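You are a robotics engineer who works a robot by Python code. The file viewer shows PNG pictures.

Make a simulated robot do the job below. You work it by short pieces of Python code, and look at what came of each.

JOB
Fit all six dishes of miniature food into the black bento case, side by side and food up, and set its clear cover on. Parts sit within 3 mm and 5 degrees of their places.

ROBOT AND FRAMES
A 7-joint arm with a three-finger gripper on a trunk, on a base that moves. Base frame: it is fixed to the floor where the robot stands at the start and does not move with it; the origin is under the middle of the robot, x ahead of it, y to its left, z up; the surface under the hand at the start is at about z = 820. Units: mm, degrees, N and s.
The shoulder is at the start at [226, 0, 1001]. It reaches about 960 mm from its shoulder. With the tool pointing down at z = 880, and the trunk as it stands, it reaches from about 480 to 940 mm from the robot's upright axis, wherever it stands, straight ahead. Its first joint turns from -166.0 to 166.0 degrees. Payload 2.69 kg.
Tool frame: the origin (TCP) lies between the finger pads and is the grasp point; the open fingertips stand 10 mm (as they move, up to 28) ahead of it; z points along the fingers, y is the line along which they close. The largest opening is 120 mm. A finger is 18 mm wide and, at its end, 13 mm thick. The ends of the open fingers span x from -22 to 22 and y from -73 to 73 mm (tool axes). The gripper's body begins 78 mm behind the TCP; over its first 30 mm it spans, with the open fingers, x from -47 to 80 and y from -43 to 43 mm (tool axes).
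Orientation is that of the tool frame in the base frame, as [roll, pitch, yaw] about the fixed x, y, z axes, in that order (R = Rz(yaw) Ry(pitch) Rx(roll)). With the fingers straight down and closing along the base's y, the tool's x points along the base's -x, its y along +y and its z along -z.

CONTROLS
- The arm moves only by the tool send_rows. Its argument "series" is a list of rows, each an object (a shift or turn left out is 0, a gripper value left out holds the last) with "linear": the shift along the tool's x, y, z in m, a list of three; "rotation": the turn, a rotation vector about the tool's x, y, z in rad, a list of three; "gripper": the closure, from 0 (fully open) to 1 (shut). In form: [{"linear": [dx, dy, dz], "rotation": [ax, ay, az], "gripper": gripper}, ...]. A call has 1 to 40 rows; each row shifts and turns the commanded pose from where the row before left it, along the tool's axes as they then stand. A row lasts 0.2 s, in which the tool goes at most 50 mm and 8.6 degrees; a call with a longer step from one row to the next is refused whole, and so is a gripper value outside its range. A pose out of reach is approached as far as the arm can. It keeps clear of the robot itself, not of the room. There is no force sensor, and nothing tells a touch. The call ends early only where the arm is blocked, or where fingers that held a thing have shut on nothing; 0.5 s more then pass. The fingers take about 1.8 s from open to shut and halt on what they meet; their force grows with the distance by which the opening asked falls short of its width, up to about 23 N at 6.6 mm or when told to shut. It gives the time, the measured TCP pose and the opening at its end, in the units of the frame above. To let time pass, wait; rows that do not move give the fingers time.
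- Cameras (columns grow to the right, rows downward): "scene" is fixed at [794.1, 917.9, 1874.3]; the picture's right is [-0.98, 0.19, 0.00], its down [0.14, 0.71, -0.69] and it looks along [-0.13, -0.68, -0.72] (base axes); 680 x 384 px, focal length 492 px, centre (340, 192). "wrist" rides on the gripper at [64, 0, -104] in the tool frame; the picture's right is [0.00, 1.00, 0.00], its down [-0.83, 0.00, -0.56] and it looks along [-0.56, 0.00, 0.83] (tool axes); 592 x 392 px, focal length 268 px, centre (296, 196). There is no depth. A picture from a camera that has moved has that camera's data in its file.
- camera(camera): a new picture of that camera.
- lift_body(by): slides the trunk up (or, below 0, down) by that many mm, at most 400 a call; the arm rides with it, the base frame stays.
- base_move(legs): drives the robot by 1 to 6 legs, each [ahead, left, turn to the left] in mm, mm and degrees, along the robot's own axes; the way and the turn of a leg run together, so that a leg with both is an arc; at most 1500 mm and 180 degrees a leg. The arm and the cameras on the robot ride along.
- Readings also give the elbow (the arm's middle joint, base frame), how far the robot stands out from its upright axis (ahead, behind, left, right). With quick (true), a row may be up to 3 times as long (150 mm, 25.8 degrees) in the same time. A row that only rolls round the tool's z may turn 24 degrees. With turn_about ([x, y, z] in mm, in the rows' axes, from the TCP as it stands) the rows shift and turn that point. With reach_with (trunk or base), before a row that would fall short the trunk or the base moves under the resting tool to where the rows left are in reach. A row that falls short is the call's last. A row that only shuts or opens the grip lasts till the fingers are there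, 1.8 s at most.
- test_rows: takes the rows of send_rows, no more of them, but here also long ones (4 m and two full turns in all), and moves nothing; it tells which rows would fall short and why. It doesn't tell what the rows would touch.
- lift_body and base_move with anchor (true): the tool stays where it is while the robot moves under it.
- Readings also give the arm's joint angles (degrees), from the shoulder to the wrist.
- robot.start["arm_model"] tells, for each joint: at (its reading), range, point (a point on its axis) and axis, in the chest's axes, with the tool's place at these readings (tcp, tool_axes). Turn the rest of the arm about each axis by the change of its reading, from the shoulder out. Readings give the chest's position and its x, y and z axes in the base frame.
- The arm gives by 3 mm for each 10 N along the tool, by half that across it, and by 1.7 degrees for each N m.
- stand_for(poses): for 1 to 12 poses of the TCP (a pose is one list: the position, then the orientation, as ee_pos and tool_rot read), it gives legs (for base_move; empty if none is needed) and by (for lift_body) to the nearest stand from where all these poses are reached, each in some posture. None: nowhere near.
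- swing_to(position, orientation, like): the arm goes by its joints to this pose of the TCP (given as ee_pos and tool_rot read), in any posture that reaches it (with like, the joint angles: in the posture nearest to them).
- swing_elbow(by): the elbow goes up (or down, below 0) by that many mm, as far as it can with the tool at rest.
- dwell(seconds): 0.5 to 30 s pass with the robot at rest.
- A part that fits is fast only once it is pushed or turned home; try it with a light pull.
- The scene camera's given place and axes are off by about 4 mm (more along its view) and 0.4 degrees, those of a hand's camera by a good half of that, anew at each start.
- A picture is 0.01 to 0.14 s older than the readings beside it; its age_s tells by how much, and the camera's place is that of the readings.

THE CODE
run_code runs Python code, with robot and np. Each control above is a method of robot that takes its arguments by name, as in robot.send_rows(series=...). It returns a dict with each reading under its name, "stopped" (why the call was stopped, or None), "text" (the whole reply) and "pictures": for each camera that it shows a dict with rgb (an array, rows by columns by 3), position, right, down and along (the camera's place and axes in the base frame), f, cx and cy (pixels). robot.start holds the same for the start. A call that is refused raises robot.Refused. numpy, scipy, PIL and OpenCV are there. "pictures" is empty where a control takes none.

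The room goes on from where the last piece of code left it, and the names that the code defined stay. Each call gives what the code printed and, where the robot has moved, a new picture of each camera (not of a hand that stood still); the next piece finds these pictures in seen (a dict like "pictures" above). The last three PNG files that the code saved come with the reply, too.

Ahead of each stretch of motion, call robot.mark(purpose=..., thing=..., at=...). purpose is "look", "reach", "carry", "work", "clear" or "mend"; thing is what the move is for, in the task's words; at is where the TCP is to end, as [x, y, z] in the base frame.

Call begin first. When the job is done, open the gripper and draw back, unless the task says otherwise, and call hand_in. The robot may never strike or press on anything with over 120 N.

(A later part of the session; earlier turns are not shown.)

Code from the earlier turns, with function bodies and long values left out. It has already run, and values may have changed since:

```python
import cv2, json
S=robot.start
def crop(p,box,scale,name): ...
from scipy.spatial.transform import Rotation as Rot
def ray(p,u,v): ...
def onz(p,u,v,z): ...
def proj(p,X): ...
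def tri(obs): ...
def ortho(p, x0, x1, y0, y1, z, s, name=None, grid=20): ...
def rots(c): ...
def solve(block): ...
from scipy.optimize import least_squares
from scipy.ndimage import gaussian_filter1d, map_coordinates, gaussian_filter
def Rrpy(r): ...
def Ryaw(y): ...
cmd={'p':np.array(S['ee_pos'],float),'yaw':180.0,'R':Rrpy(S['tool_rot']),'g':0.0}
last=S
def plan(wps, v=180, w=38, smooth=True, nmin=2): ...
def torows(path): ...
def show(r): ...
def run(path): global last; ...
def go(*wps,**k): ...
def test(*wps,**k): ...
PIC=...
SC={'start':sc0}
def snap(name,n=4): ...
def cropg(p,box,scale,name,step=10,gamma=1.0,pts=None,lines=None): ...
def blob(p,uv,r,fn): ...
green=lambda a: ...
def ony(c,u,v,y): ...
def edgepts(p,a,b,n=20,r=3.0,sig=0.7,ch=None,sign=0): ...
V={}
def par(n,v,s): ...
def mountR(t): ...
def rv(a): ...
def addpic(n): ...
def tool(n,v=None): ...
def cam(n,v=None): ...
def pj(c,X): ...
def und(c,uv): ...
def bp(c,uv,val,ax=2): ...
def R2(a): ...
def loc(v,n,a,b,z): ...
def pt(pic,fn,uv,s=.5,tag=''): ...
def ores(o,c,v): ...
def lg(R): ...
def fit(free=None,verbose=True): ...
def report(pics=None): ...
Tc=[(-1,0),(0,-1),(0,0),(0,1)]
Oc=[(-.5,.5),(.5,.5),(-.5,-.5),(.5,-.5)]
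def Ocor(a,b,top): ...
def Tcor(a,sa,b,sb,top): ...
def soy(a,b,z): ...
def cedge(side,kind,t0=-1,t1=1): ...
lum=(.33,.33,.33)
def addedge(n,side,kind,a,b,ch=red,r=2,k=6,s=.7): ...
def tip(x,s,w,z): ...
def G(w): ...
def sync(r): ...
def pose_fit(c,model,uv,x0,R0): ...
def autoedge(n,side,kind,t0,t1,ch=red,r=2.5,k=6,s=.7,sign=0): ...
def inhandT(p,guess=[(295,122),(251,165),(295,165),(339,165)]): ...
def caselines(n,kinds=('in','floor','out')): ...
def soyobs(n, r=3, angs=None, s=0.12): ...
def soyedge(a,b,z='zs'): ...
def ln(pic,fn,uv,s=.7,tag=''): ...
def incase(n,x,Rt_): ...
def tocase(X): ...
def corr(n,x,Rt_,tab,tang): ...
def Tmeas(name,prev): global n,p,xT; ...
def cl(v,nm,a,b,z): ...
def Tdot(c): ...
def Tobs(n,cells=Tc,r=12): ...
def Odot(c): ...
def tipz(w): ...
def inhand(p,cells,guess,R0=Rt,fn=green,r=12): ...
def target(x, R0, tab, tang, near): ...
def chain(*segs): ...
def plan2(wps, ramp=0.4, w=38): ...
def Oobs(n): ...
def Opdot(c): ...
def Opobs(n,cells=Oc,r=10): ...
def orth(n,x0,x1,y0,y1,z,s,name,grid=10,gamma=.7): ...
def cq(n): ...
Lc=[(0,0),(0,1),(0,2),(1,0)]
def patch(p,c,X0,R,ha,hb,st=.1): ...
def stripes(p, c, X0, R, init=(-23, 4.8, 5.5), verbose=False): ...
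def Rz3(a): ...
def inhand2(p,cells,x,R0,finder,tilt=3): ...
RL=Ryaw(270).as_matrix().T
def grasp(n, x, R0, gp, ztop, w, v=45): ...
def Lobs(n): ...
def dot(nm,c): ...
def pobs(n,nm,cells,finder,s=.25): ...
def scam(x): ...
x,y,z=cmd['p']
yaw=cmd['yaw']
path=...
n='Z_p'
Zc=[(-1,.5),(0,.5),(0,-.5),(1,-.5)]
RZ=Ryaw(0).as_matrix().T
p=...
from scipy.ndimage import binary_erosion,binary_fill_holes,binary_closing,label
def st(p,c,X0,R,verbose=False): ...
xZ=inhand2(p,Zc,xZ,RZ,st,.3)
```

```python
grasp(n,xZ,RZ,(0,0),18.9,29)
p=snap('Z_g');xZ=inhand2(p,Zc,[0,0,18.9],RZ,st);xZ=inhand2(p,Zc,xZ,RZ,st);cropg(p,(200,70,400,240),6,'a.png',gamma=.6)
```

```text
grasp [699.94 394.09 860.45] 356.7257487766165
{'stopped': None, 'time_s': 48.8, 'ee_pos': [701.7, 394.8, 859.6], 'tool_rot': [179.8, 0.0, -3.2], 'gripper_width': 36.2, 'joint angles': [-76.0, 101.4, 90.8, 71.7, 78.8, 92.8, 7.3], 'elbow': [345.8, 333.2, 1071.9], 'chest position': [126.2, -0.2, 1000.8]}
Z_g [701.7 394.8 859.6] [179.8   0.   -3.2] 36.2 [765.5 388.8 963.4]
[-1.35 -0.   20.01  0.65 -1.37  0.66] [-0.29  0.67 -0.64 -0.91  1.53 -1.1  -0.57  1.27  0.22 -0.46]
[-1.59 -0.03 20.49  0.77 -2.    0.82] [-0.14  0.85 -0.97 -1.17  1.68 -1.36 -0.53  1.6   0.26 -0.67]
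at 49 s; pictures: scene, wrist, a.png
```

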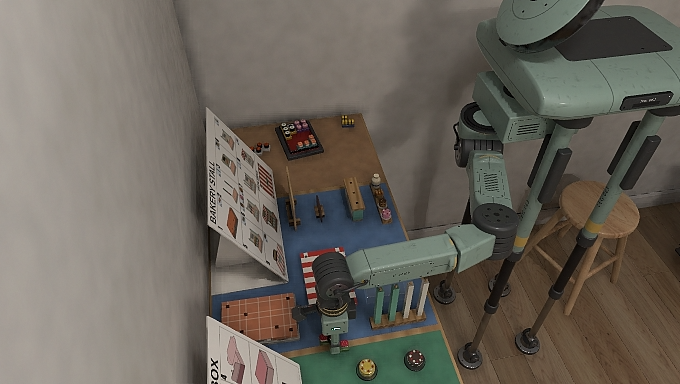

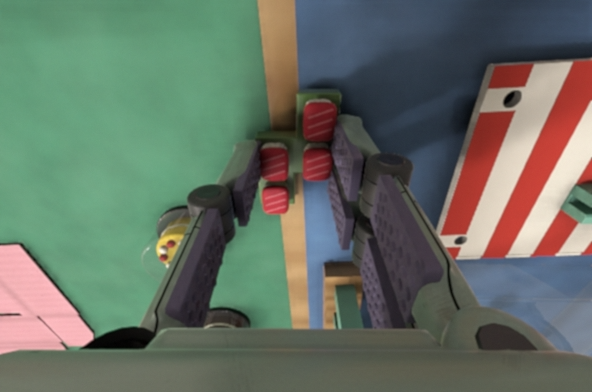

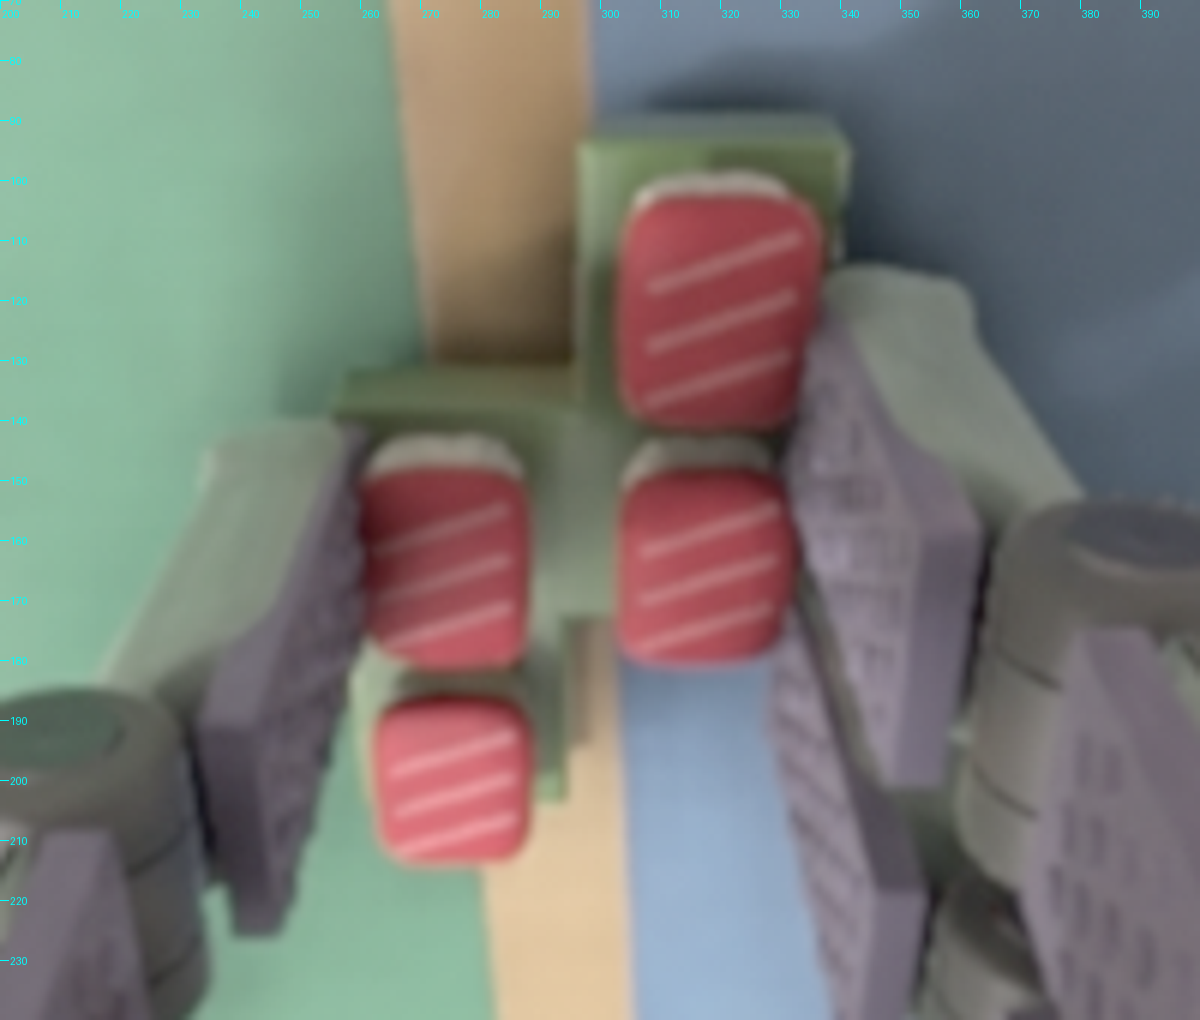

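```python
def inhand3(p,cells,x,R0,finder,edges,tilt=1.0,aniso=True,sp=.12,name=None,box=(200,70,400,240),se=.5):
    M=np.array([[a*22,b*22,0] for a,b in cells],float).reshape(-1,3);c=cam('tool');x=np.r_[x,0,0,0][:6].astype(float)
    for it in range(2):
        R=rv(x[3:])@R0;W=lambda P,x:x[:3]+np.asarray(P,float)@(rv(x[3:])@R0).T
        uv=np.array([finder(p,c,x[:3]+R@m,R) for m in M]).reshape(-1,2)
        Ws=[]
        for m in M:
            if aniso:
                d=np.array([np.sin(np.radians(-20)),np.cos(np.radians(-20)),0]);t=pj(c,W(m+d,x))-pj(c,W(m,x));t/=np.linalg.norm(t);Ws.append(np.array([t/.5,[-t[1]/sp,t[0]/sp]]))
            else: Ws.append(np.eye(2)/sp)
        E=[]
        for e in edges:
            P=[[e[0],e[1],-e[4]],[e[2],e[3],-e[4]]];a,b=pj(c,W(P,x));q=edgepts(p,a,b,4,2.5 if it==0 else 1.6,ch=e[5] if len(e)>5 else None)
            if len(q): E.append((P,q))
        def er(x,P,q):
            a,b=pj(c,W(P,x));t=(b-a)/np.linalg.norm(b-a);return (q-a)@[-t[1],t[0]]
        f=lambda x:np.concatenate([w@(pj(c,W(m,x))-u) for w,m,u in zip(Ws,M,uv)]+[er(x,P,q)/se for P,q in E]+[x[3:5]/tilt])
        s=least_squares(f,x,loss='soft_l1',f_scale=1.5);x=s.x
    print(x,'pts',s.fun[:2*len(M)],'edges',np.array([er(x,P,q).mean() for P,q in E]))
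    if name: cropg(p,box,6,name,gamma=.6,lines=[pj(c,W(P,x)) for P,q in E],pts=uv)
    return x
Ht=21.5;Hb=Ht-9
ZE=[(32.5,-3,32.5,-18,Ht),(30,-.5,13,-.5,Hb),(31,-21.5,24,-21.5,Hb+.4),(10.5,3,10.5,12,Ht),(-10.5,-1,-10.5,-3,Hb+.4),(-13,.5,-30,.5,Hb),(-32.5,1.5,-32.5,3,Hb+.4)]
xZ=inhand3(p,Zc,[-.8,0,19],RZ,st,ZE,name='a.png')
inhand3(PIC['Z_p'],Zc,[0,0,42.5],RZ,st,ZE)
```

```text
[-0.79 -0.08 18.78  0.59  0.27  0.35] pts [-0.18  0.72  0.94  0.03 -0.83  0.05  0.23 -0.68] edges [ 0.25  0.29 -0.69 -0.31 -0.17  0.45  0.47]
[ 0.18  0.03 42.46 -0.17  0.11  0.26] pts [-0.4   0.35 -0.6   0.25 -0.58 -0.43 -0.46 -0.13] edges [ 0.08  0.07 -0.4  -0.28 -0.57  0.64  0.01]
at 49 s; pictures: a.png
```

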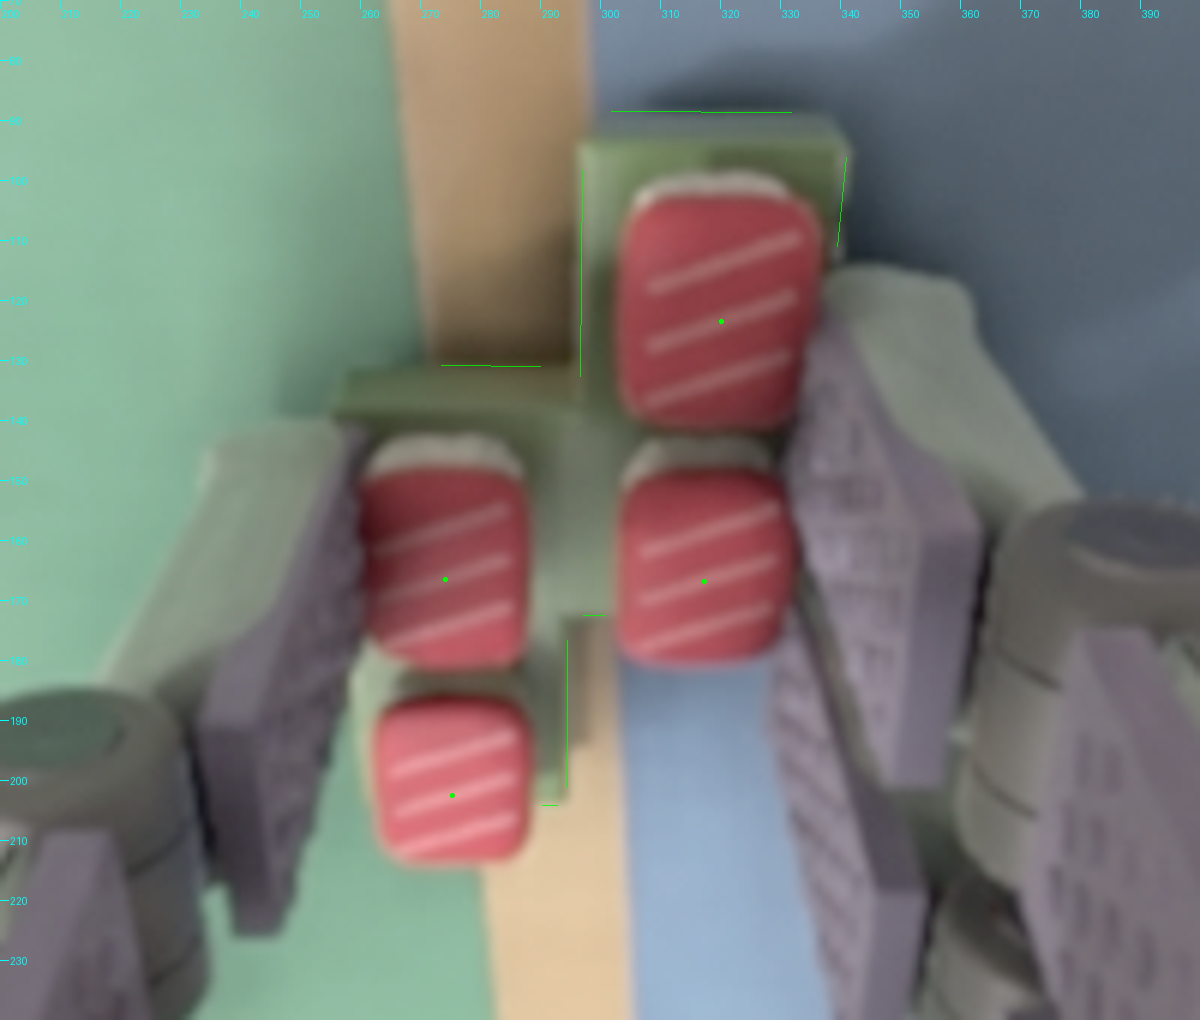

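```python
PIV=np.array([0,21.5,40.3]);nom={}
def leanpose(q,roll):
    R0=Ryaw(q[3]);R=R0*Rot.from_rotvec([np.radians(roll),0,0])
    return np.array(q[:3])+R0.apply(PIV)-R.apply(PIV),R
print(leanpose([0,0,0,270],5)[0])
def rows2(poses,gs):
    p=cmd['p'].copy();R=cmd['R'];rows=[]
    for (p2,R2_),g in zip(poses,gs):
        rows.append({'linear':[float(a) for a in R.inv().apply(p2-p)/1000],'rotation':[float(a) for a in (R.inv()*R2_).as_rotvec()],'gripper':float(np.clip(g,0,1))});p,R=p2,R2_
    return rows
def runlean(path,rolls):
    global last
    assert len(path)<=40
    poses=[leanpose(q,r) for q,r in zip(path,rolls)]
    r=robot.send_rows(series=rows2(poses,path[:,4]));last=r
    cmd.update(p=poses[-1][0],R=poses[-1][1],yaw=path[-1][3],g=path[-1][4]);nom.update(q=path[-1].copy(),roll=rolls[-1]);show(r)
    if r['stopped']: print(r['text'])
xZ0=np.r_[xZ[:3],0,0,xZ[5]]
tx,ty,tyaw=target(xZ0,RZ,(-22.1,11.1),-90,279);zpl=V['zf']+21.5+xZ[2];print(tx,ty,tyaw,zpl)
x,y,z=cmd['p'];yaw=cmd['yaw'];g=cmd['g']
path=plan2([(x,y,z+10,yaw,g,25),(x,y-5,905,yaw-1,g,100),(694,330,932,yaw-8,g,150),(655,70,932,320,g,180),(655,-120,930,298,g,180),(tx,ty+20,912,tyaw,g,160),(tx-.3,ty+.4,903,tyaw,g,60),(tx-.3,ty+.4,zpl+14,tyaw,g,25)])
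rolls=5*np.clip((np.arange(len(path))-(len(path)-12))/7,0,1);print(len(path))
if leanpose([0,0,0,270],5)[0][0]<0:
    robot.mark(purpose='carry',thing='dish of tuna sushi',at=[tx,ty,zpl])
    runlean(path,rolls)
    n='Z_c';p=snap(n);addpic(n);p['Rc']=cmd['R'].as_matrix()
    cropg(p,(100,20,500,280),3,'b.png',gamma=.55,step=20,lines=caselines(n))
    xZ=inhand3(p,Zc,xZ,RZ,st,ZE,name='a.png')
```

```text
[-3.59  0.    1.72]
657.2104299797388 -330.83102170136254 279.0409466403672 875.1611519677476
32
{'stopped': None, 'time_s': 55.6, 'ee_pos': [653.9, -331.5, 890.4], 'tool_rot': [-175.1, -0.1, -81.3], 'gripper_width': 36.2, 'joint angles': [-9.6, 107.7, 88.1, 94.4, 77.0, 90.7, -4.0], 'elbow': [569.3, 19.9, 1107.6], 'chest position': [125.9, -0.1, 1001.1]}
Z_c [ 653.9 -331.5  890.4] [-175.1   -0.1  -81.3] 36.2 [ 654.3 -396.8  993.8]
[-0.47 -0.22 18.1   0.74  0.35  0.59] pts [ 0.7   0.17  0.35  0.57 -0.13 -0.66 -0.88 -0.2 ] edges [ 0.18  0.59 -0.85 -0.08 -0.35  0.25 -0.05]
at 56 s; pictures: scene, wrist, b.png, a.png
```

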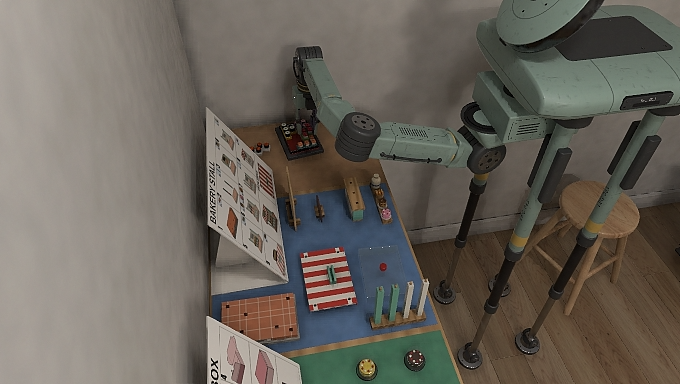

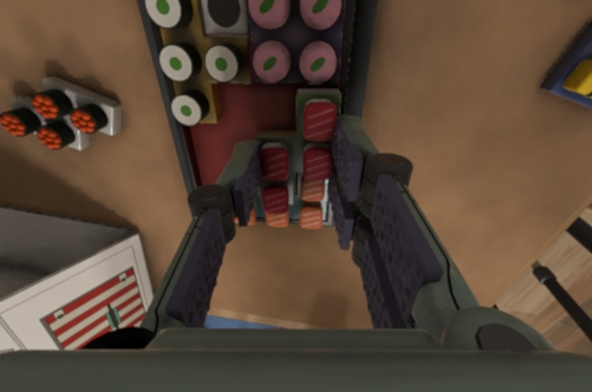

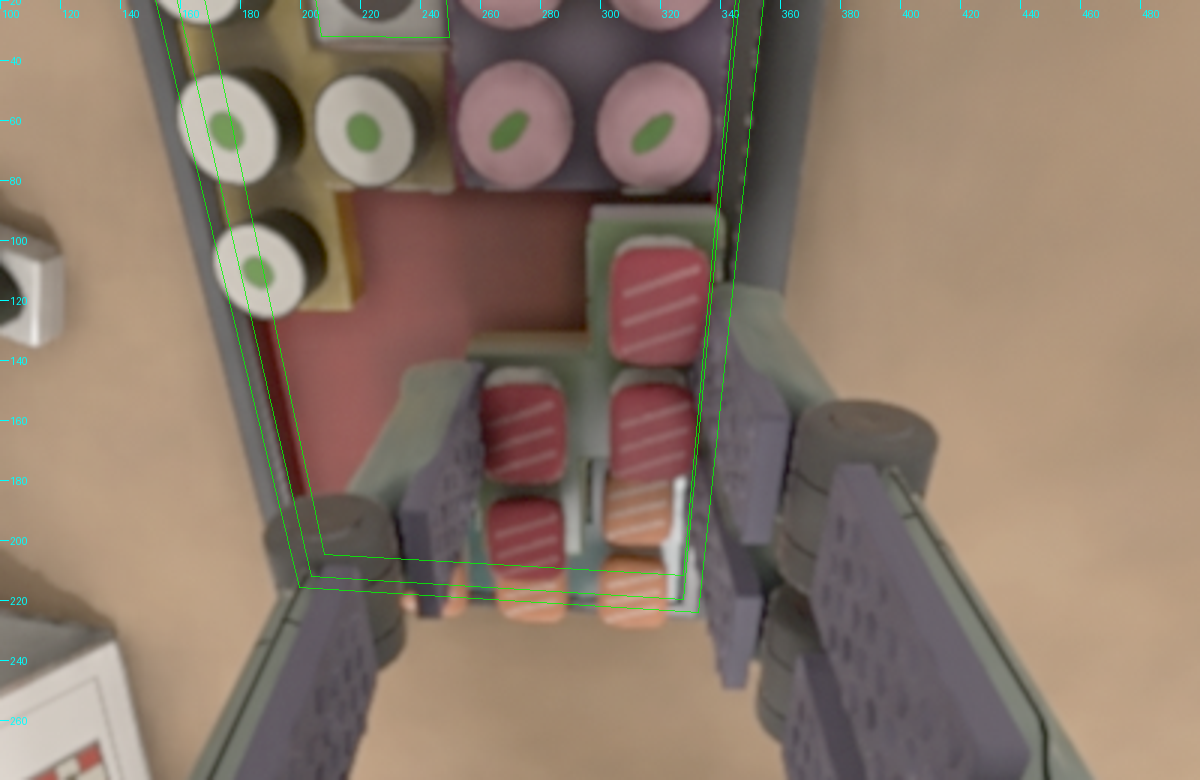

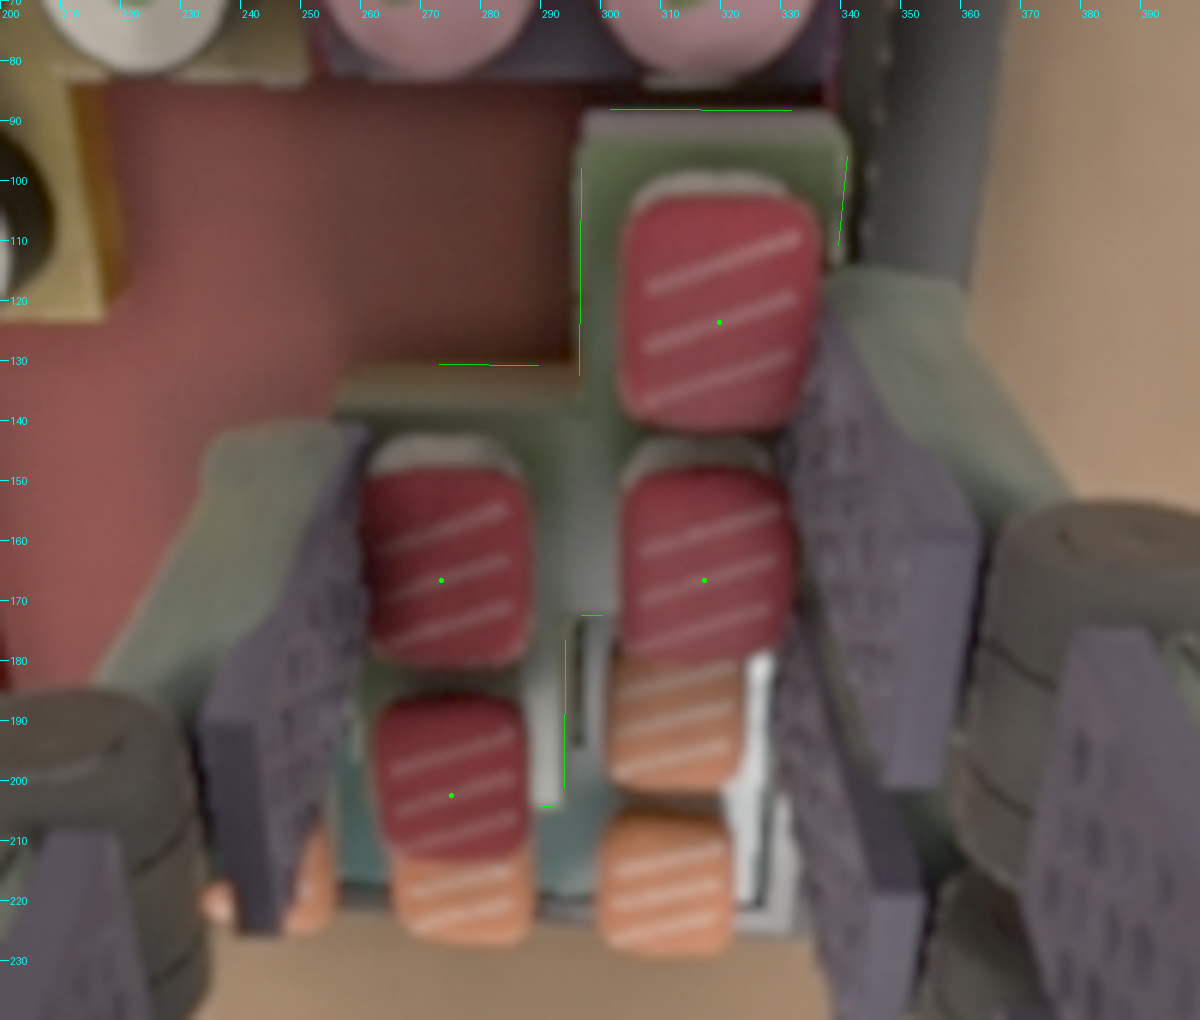

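```python
xZ=np.array([-.75,-.08,18.7,.3,.2,.38])
def Zobs(n):
    Tobs(n,[Tc[0],Tc[2],Tc[3]],r=10);Opobs(n,Oc[:2],r=12);fit(lambda k:k.startswith(n+'.'),False)
    if pj(cam(n),Tdot(Tc[1])(V))[1]>11: Tobs(n,[Tc[1]],r=10)
    pobs(n,'L',[Lc[0]],st,.35)
    for a in [('F','floor',.1,.6,lum,2.5,6,.6),('F','in',.1,.5,lum,2,6,.7)]: autoedge(n,*a)
    fit(verbose=False);report([n])
def where(n,x,R0,P):
    t,R=tool(n);X=t+(x[:3]+np.array(P,float)@(rv(x[3:])@R0).T)@R.T
    return np.c_[tocase(X),X[:,2]-V['zf']]
Zobs(n)
ZP=[(32.5,-21.5,-Ht),(-10.5,-21.5,-Ht),(-32.5,.5,-Ht),(-32.5,21.5,-Ht),(-18,-18.1,-8.2)]
print(where(n,xZ,RZ,ZP),incase(n,xZ,RZ));print({k:round(V[k],2) for k in V if '_' in k and '.' not in k or k in('ci','zw','zf','mx','my','mz','Cx','Cy','Ca')})
```

```text
Z_c [-0.2  -0.77 -0.68 -0.11  0.18 -0.07] {'Tp': (0.02, 0.04), 'Op': (-0.05, 0.02), 'Lp': (-0.03, 0.02), 'Ffloor': (0.11, 0.05), 'Fin': (-0.41, 0.11)}
[[-44.31 -21.87  13.46]
 [-44.23  21.13  13.27]
 [-22.27  43.1   15.14]
 [ -1.35  43.07  17.01]
 [-42.01  28.69  26.79]] (array([-24.75,  10.7 ]), np.float64(36.647333550452004), np.float64(-90.10940601662514), array([-5.08, -0.52]))
{'mx': np.float64(61.61), 'my': np.float64(0.34), 'mz': np.float64(-101.01), 'Cx': np.float64(680.75), 'Cy': np.float64(-337.63), 'Ca': np.float64(8.69), 'ci': np.float64(0.52), 'zw': np.float64(843.97), 'zf': np.float64(834.93), 'T_a': np.float64(33.6), 'T_b': np.float64(-32.96), 'T_t': np.float64(0.3), 'O_a': np.float64(-22.1), 'O_b': np.float64(-44.68), 'O_t': np.float64(-0.03), 'L_a': np.float64(-33.31), 'L_b': np.float64(55.43), 'L_t': np.float64(-90.36)}
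at 56 s; pictures: none, as the robot has not moved
```

```python
q=nom['q'].copy();q[:2]+=R2(V['Ca'])@[.6,.4];q[3]+=.1
path=np.array([q-[0,0,dz,0,0] for dz in (.5,1.5,3.5,5.5,7.3,8.4)])
runlean(path,[5]*6)
n='Z_c2';p=snap(n);addpic(n);p['Rc']=cmd['R'].as_matrix();Zobs(n)
inhand3(p,Zc,xZ,RZ,st,ZE[1:2]+ZE[3:4],name='a.png')
print(where(n,xZ,RZ,ZP),incase(n,xZ,RZ))
```

```text
{'stopped': None, 'time_s': 57.2, 'ee_pos': [653.0, -330.8, 881.7], 'tool_rot': [-175.1, -0.2, -81.3], 'gripper_width': 36.2, 'joint angles': [-9.7, 107.1, 88.7, 94.8, 77.7, 90.0, -4.1], 'elbow': [571.5, 23.4, 1107.8], 'chest position': [125.9, -0.1, 1001.1]}
Z_c2 [ 653.  -330.8  881.7] [-175.1   -0.2  -81.3] 36.2 [ 655.9 -396.5  983.8]
Z_c2 [ 0.24 -0.71 -0.88 -0.14  0.11 -0.19] {'Tp': (0.01, 0.05), 'Op': (-0.05, 0.1), 'Lp': (0.09, 0.07), 'Ffloor': (0.15, 0.07), 'Fin': (-0.32, 0.07)}
[-0.66 -0.33 18.41  0.6   0.72  0.06] pts [ 0.44  0.16  1.46 -0.74  0.39  0.39  0.81  0.37] edges [0.41 0.02]
[[-43.11 -21.5    4.71]
 [-43.01  21.5    4.5 ]
 [-21.05  43.46   6.37]
 [ -0.14  43.42   8.26]
 [-40.81  29.06  18.01]] (array([-23.56,  11.07]), np.float64(27.901357124141214), np.float64(-90.13476871933526), array([-5.15, -0.49]))
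at 57 s; pictures: scene, wrist, a.png
```

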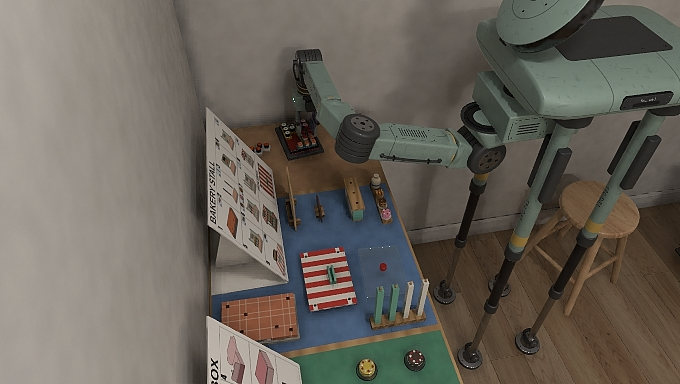

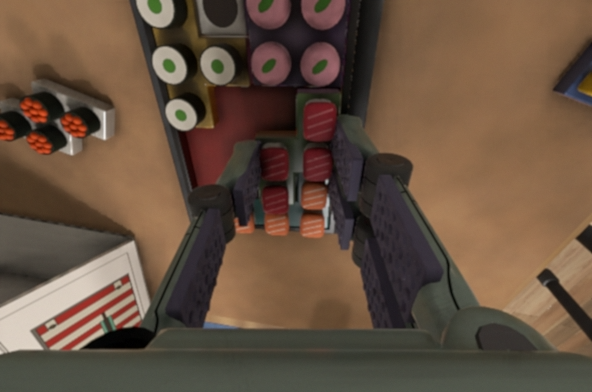

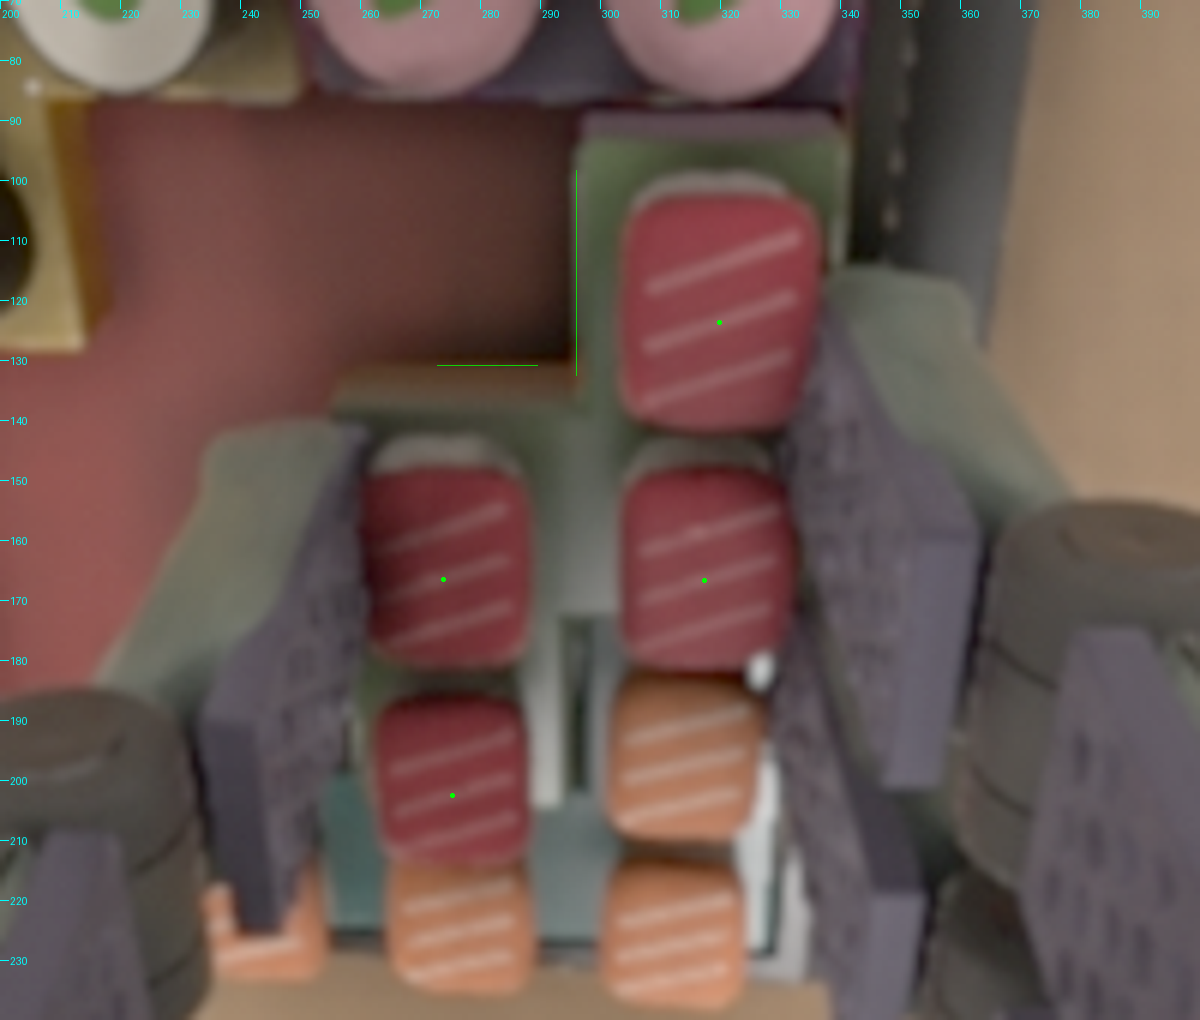

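```python
q0=nom['q'].copy();d=np.r_[R2(V['Ca'])@[-1.35,.45],0,.1,0]
fr=[.2,.45,.7,.9,1,1,1];dz=[.3,1,1.8,2.7,3.6,4.2,4.3];ro=[4.4,3.2,1.9,.7,0,0,0]
runlean(np.array([q0+d*f-[0,0,z,0,0] for f,z in zip(fr,dz)]),ro)
n='Z_d';p=snap(n);addpic(n);Zobs(n)
inhand3(p,Zc,xZ,RZ,st,ZE[1:2]+ZE[3:4],name='a.png',box=(170,40,400,260))
print(where(n,xZ,RZ,ZP),incase(n,xZ,RZ))
```

```text
{'stopped': None, 'time_s': 58.9, 'ee_pos': [655.4, -329.5, 876.5], 'tool_rot': [-179.7, 0.0, -80.9], 'gripper_width': 36.2, 'joint angles': [-9.5, 105.2, 88.5, 91.7, 75.0, 90.9, -1.8], 'elbow': [575.5, 23.4, 1096.8], 'chest position': [125.9, -0.1, 1001.1]}
Z_d [ 655.4 -329.5  876.5] [-179.7    0.   -80.9] 36.2 [ 665.9 -395.   978.6]
Z_d [ 0.1  -0.56 -0.09  0.08 -0.3   0.12] {'Tp': (0.01, 0.03), 'Op': (-0.02, 0.02), 'Lp': (0.0, 0.17), 'Ffloor': (0.08, 0.07), 'Fin': (-0.32, 0.06)}
[-0.61 -0.43 18.29  0.43  0.55  0.13] pts [ 0.22  0.07  0.36 -0.48  0.54  0.19  0.67  0.32] edges [ 0.26 -0.  ]
[[-43.93 -20.91   0.85]
 [-44.16  22.09   0.73]
 [-22.27  44.21   0.9 ]
 [ -1.27  44.31   1.12]
 [-40.94  29.65  14.04]] (array([-22.83,  11.76]), np.float64(22.484059828693262), np.float64(-89.70363772561899), array([-0.62,  0.07]))
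at 59 s; pictures: scene, wrist, a.png
```

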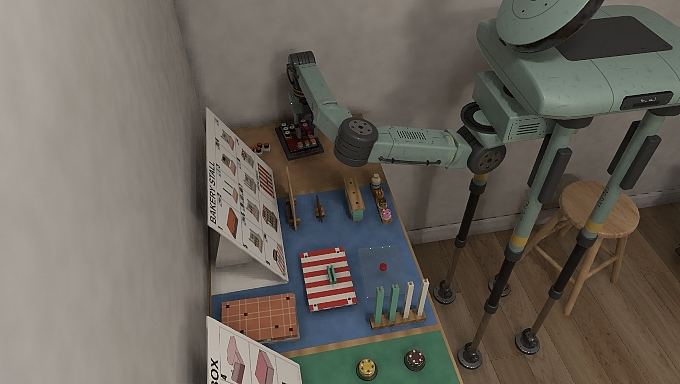

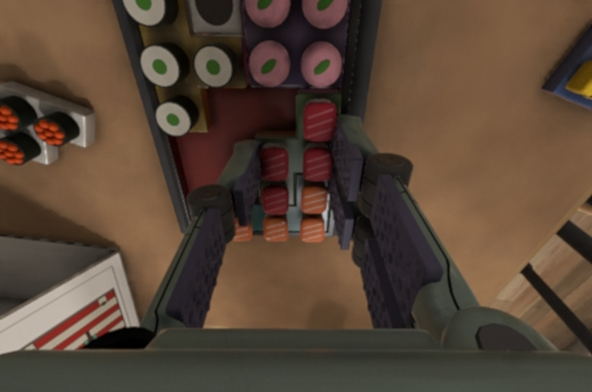

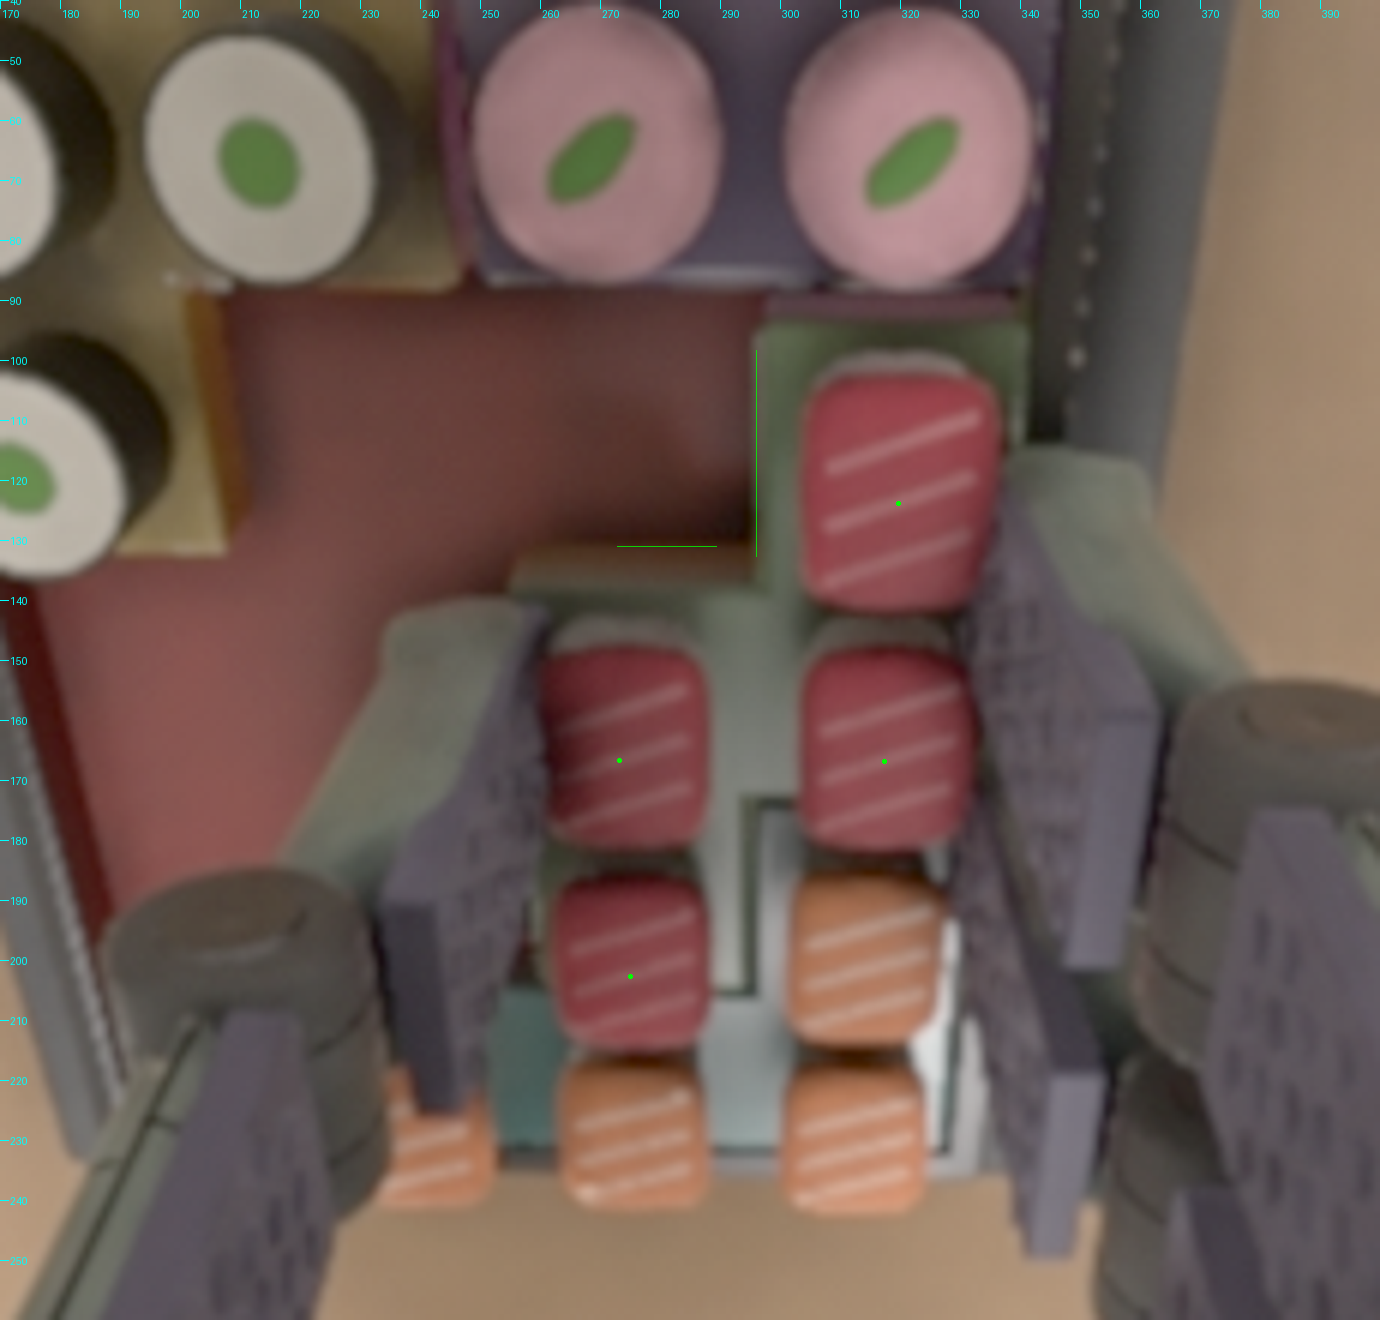

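```python
x,y,z=cmd['p'];yaw=cmd['yaw']-.15;g=cmd['g'];z-=.7
run(np.array([[x,y,z,yaw,g],[x,y,z,yaw,g],[x,y,z,yaw,G(43)]]))
n='Z_r';p=snap(n);addpic(n);Zobs(n)
for k,v,s in [('Z_a',-22.7,1),('Z_b',11.7,1),('Z_t',-90,2),('hZ',21.5,.2)]: par(k,v,s)
pobs(n,'Z',Zc,st,.3);fit(verbose=False);print([V[k] for k in ('Z_a','Z_b','Z_t','hZ')])
c=cam('T_h');e=bp(c,edgepts(PIC['T_h'],(24,50),(41,99),6,2.5),V['zt']);print(e,bp(c,np.array([(22.3,44.5),(43.3,104.5)]),V['zt']))
def wallview(n,yw,x0=640,x1=900,z0=830,z1=960):
    X,Z=np.meshgrid(np.arange(x0,x1,1.),np.arange(z0,z1,1.));uv=(pj(cam(n),np.stack([X,0*X+yw,Z],-1))-.5).astype(np.float32)
    I=cv2.remap(np.log(PIC[n]['rgb'].astype(np.float32).mean(2)+5),uv[...,0],uv[...,1],cv2.INTER_LINEAR,borderMode=cv2.BORDER_REPLICATE)
    m=(uv[...,0]>3)&(uv[...,0]<(150 if n!='T_h' else 110))&(uv[...,1]>3)&(uv[...,1]<300)
    return gaussian_filter(I,2)-gaussian_filter(I,7),binary_erosion(m,iterations=8)
for a,b in [('T_c2','O_c'),('O_c','L_c'),('O_d','T_c'),('T_r','L_d')]:
    sc=[]
    ys=np.arange(-480,-444,1.)
    for yw in ys:
        A,ma=wallview(a,yw);B,mb=wallview(b,yw);m=ma&mb;sc.append(np.corrcoef(A[m],B[m])[0,1] if m.sum()>200 else -1)
    print(a,b,ys[np.argmax(sc)],round(max(sc),2))
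crop(SC['Z_g'],(280,225,400,365),7,'a.png');crop(SC['Z_r'],(260,35,380,170),7,'b.png')
```

```text
{'stopped': None, 'time_s': 59.8, 'ee_pos': [653.6, -329.9, 874.8], 'tool_rot': [179.8, 0.1, -81.2], 'gripper_width': 43.2, 'joint angles': [-9.4, 105.1, 88.5, 91.4, 74.8, 91.1, -1.2], 'elbow': [571.7, 21.4, 1095.9], 'chest position': [125.8, -0.1, 1001.2]}
Z_r [ 653.6 -329.9  874.8] [179.8   0.1 -81.2] 43.2 [ 664.4 -394.7  978.1]
Z_r [-0.2  -0.51 -0.24  0.09  0.05 -0.12] {'Tp': (-0.0, 0.03), 'Op': (-0.01, 0.01), 'Lp': (0.02, 0.08), 'Ffloor': (0.04, 0.15), 'Fin': (-0.29, 0.05)}
[np.float64(-22.56284280216418), np.float64(11.83213103543595), np.float64(-89.86359655581269), np.float64(21.517256438605468)]
[[ 487.45 -374.29  819.81]
 [ 493.96 -375.52  819.81]
 [ 500.55 -376.21  819.81]
 [ 507.55 -377.52  819.81]
 [ 514.77 -378.71  819.81]
 [ 522.25 -379.86  819.81]] [[ 483.96 -373.72  819.81]
 [ 526.7  -380.62  819.81]]
T_c2 O_c -454.0 0.36
O_c L_c -480.0 0.21
O_d T_c -480.0 0.46
T_r L_d -469.0 0.1
at 60 s; pictures: scene, wrist, a.png, b.png
```

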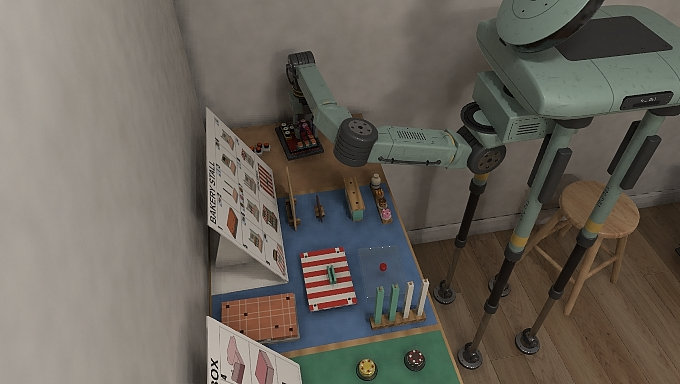

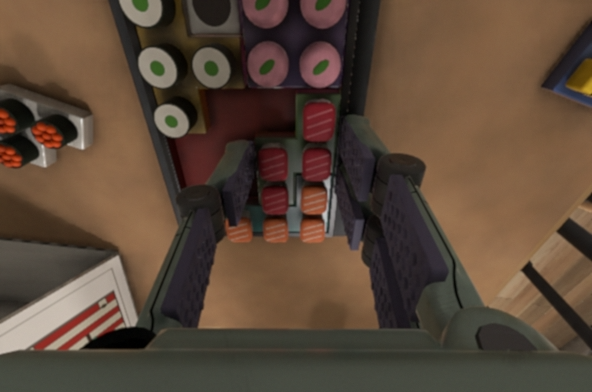

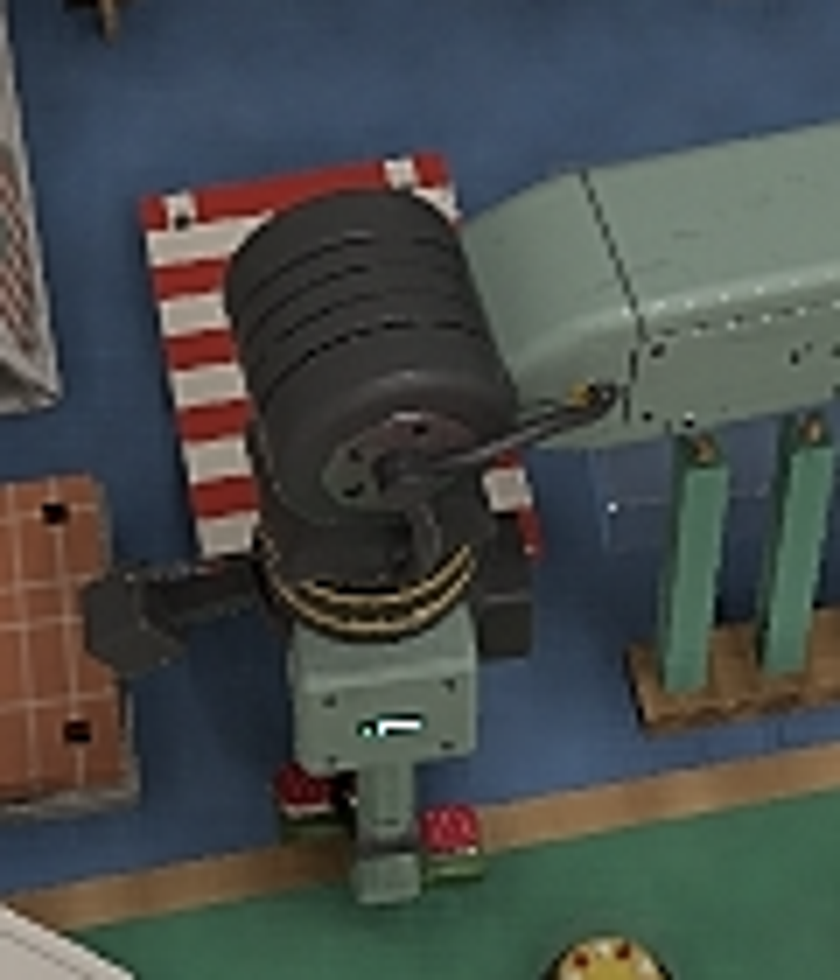

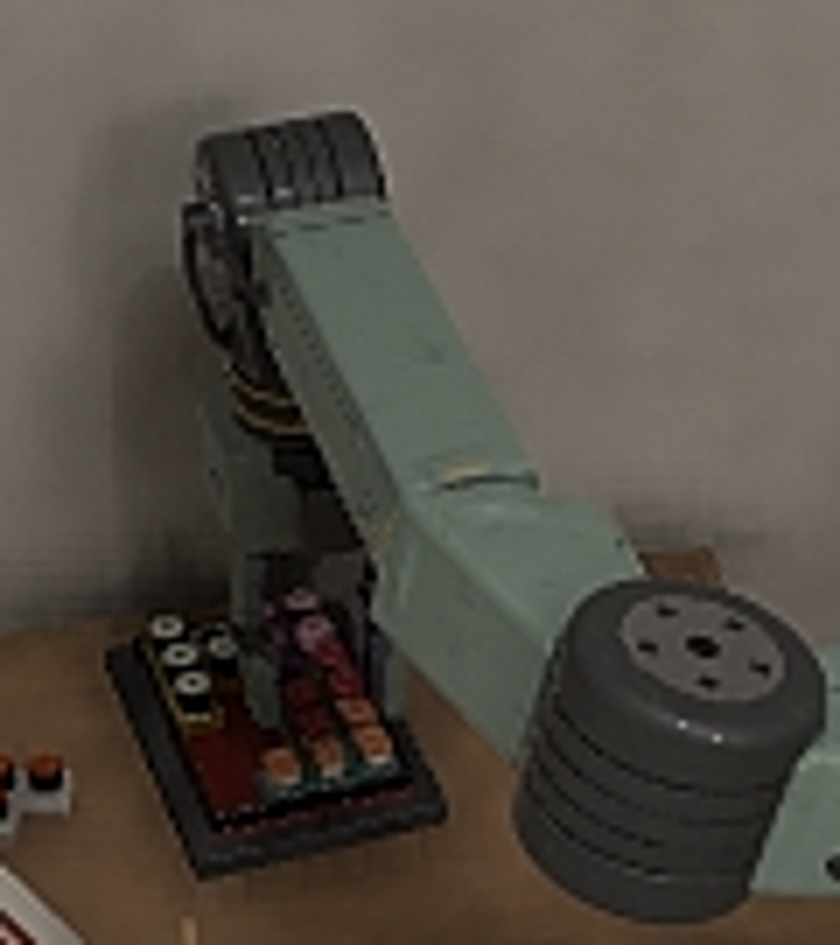

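```python
for k,v,s in [('Vx',514.7,3),('Vy',-389.3,3),('Va',-9.2,3)]: par(k,v,s)
gp=loc(V,'V',-11,-4,0);yV=450+V['Va'];print(gp,yV)
x,y,z=cmd['p'];yaw=cmd['yaw']
pathV=plan2([(x,y,900,yaw,G(43),70),(x-15,y,915,yaw+15,G(43),120),(545,-345,915,395,G(54),120),(gp[0],gp[1]+2,900,yV,G(54),100),(gp[0],gp[1]+1,882,yV,G(54),45)],w=41)
print(len(pathV),robot.test_rows(series=torows(pathV))['text'])
print(last['text'])
```

```text
[ 503.2  -391.49    0.  ] 440.8
26 would fall short: row 23, 24 (row 23: joint 2, 7 at its end (1 is at the shoulder); short by 6.0 mm and 4.0 degrees; another posture of the arm reaches the last pose; with reach_with the robot looks for a place from which the rows are in reach)
time_s: 59.8
ee_pos: [653.6, -329.9, 874.8]
tool_rot: [179.8, 0.1, -81.2]
gripper_width: 43.2
joint angles: [-9.4, 105.1, 88.5, 91.4, 74.8, 91.1, -1.2]
elbow: [571.7, 21.4, 1095.9]
joints allow a turn about the tool's z of: [170.0, -170.0]
trunk travel left (down, up): [-578.0, 35.0]
robot x, y, heading: [1.7, -0.0, -0.2]
stands out: [701.0, 306.0, 306.0, 418.0]
chest position: [125.8, -0.1, 1001.2]
chest axes: [[1.0, 0.0, 0.0001], [0.0, 1.0, 0.0], [-0.0001, 0.0, 1.0]]
at 60 s; pictures: scene, wrist
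```

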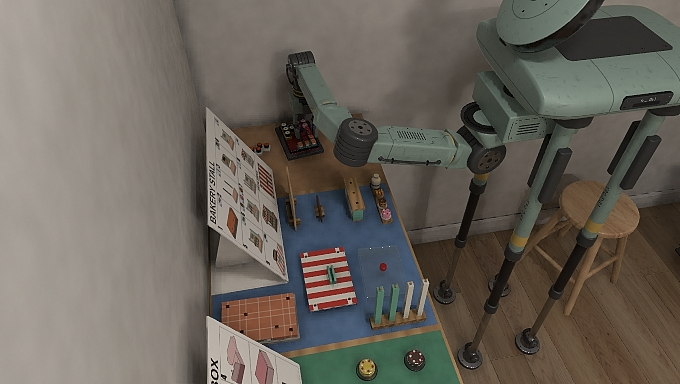

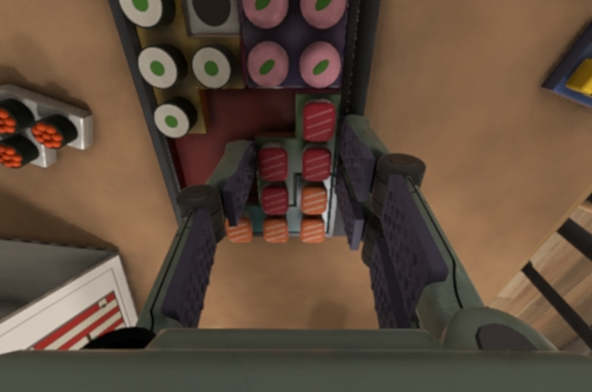

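```python
AM=S['arm_model']
def fk(q,chest):
    R=np.eye(3);t=np.zeros(3);pts=[]
    for i in range(7):
        a=np.array(AM['axis'][i]);P0=np.array(AM['point'][i]);Ri=rv(a/np.linalg.norm(a)*(q[i]-AM['at'][i]))
        pts.append(chest+R@P0+t);t=t+R@(P0-Ri@P0);R=R@Ri
    return chest+R@np.array(AM['tcp'])+t,R@np.array(AM['tool_axes']).T,pts
ch=np.array(last['chest position']);print(fk(last['joint angles'],ch)[0])
def ik(pos,yaw,j2,chest,q0):
    def f(q):
        t,R,_=fk(q,chest);return np.r_[t-pos,Rot.from_matrix(R@Ryaw(yaw).as_matrix().T).as_rotvec(degrees=True)*3,q[1]-j2]
    s=least_squares(f,q0);return s.x,s.cost
for dz in (0,35):
  for z_ in (900,882,859):
    for j2 in (115,120,124):
        q,cst=ik([gp[0],gp[1],z_],yV,j2,ch+[0,0,dz],[10,j2,80,105,60,80,-170]);print(dz,z_,q,round(cst,3),fk(q,ch+[0,0,dz])[2][3])
pathV=plan2([(x,y,897,yaw,G(43),70),(x-15,y,905,yaw+15,G(43),120),(555,-345,900,380,G(54),120),(gp[0]+5,gp[1]+8,886,yV-10,G(54),100),(gp[0],gp[1]+1,879,yV,G(54),25)],w=41)
ext=np.array([pathV[-1]-[0,0,d,0,0] for d in (7,14,20)])
print(len(pathV),robot.test_rows(series=torows(np.vstack([pathV,ext])))['text'])
```

```text
[ 655.67 -330.09  876.43]
0 900 [  -0.31  115.     89.22  104.15   65.5    84.76 -183.66] 0.0 [ 552.08  -33.57 1153.77]
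0 900 [  -0.19  120.     93.18  104.15   61.31   80.28 -181.4 ] 0.0 [ 538.69  -34.24 1179.51]
0 900 [   0.21  124.     96.52  104.14   57.77   76.82 -179.32] 0.0 [ 526.39  -36.21 1199.19]
0 882 [  -0.08  115.     91.7   105.13   66.12   82.16 -183.81] 0.0 [ 552.59  -34.88 1152.39]
0 882 [   0.29  120.     95.71  105.13   61.89   77.66 -181.58] 0.0 [ 539.17  -36.74 1178.16]
0 882 [   0.9   124.     99.13  105.13   58.3    74.16 -179.51] 0.0 [ 526.82  -39.64 1197.87]
0 859 [   0.43  115.     94.99  106.19   66.96   78.84 -184.03] 0.0 [ 553.12  -37.67 1150.56]
0 859 [   1.13  120.     99.09  106.19   62.66   74.28 -181.82] 0.0 [ 539.64  -41.08 1176.37]
0 859 [   2.03  124.    102.64  106.19   58.97   70.73 -179.74] 0.0 [ 527.18  -45.21 1196.12]
35 900 [   0.28  115.     94.12  105.94   66.74   79.71 -183.97] 0.0 [ 552.99  -36.82 1186.05]
35 900 [   0.88  120.     98.2   105.94   62.46   75.17 -181.76] 0.0 [ 539.53  -39.82 1211.85]
35 900 [   1.71  124.    101.7   105.94   58.8    71.63 -179.68] 0.0 [ 527.11  -43.62 1231.58]
35 882 [   0.79  115.     96.75  106.65   67.41   77.1  -184.15] 0.0 [ 553.33  -39.63 1184.58]
35 882 [   1.67  120.    100.93  106.65   63.06   72.51 -181.95] 0.0 [ 539.8   -43.86 1210.41]
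35 882 [   2.74  124.    104.55  106.65   59.31   68.91 -179.86] 0.0 [ 527.26  -48.65 1230.17]
35 859 [   1.67  115.    100.24  107.36   68.27   73.75 -184.4 ] 0.0 [ 553.59  -44.35 1182.66]
35 859 [   2.91  120.    104.58  107.36   63.8    69.07 -182.21] 0.0 [ 539.89  -50.22 1208.51]
35 859 [   4.31  124.    108.39  107.36   59.91   65.39 -180.08] 0.0 [ 527.13  -56.32 1228.29]
25 would fall short: row 24 (row 24: joint 2, 7 at its end (1 is at the shoulder); short by 4.0 mm and 3.0 degrees; another posture of the arm reaches the last pose; with reach_with the robot looks for a place from which the rows are in reach)
at 60 s; pictures: scene, wrist
```

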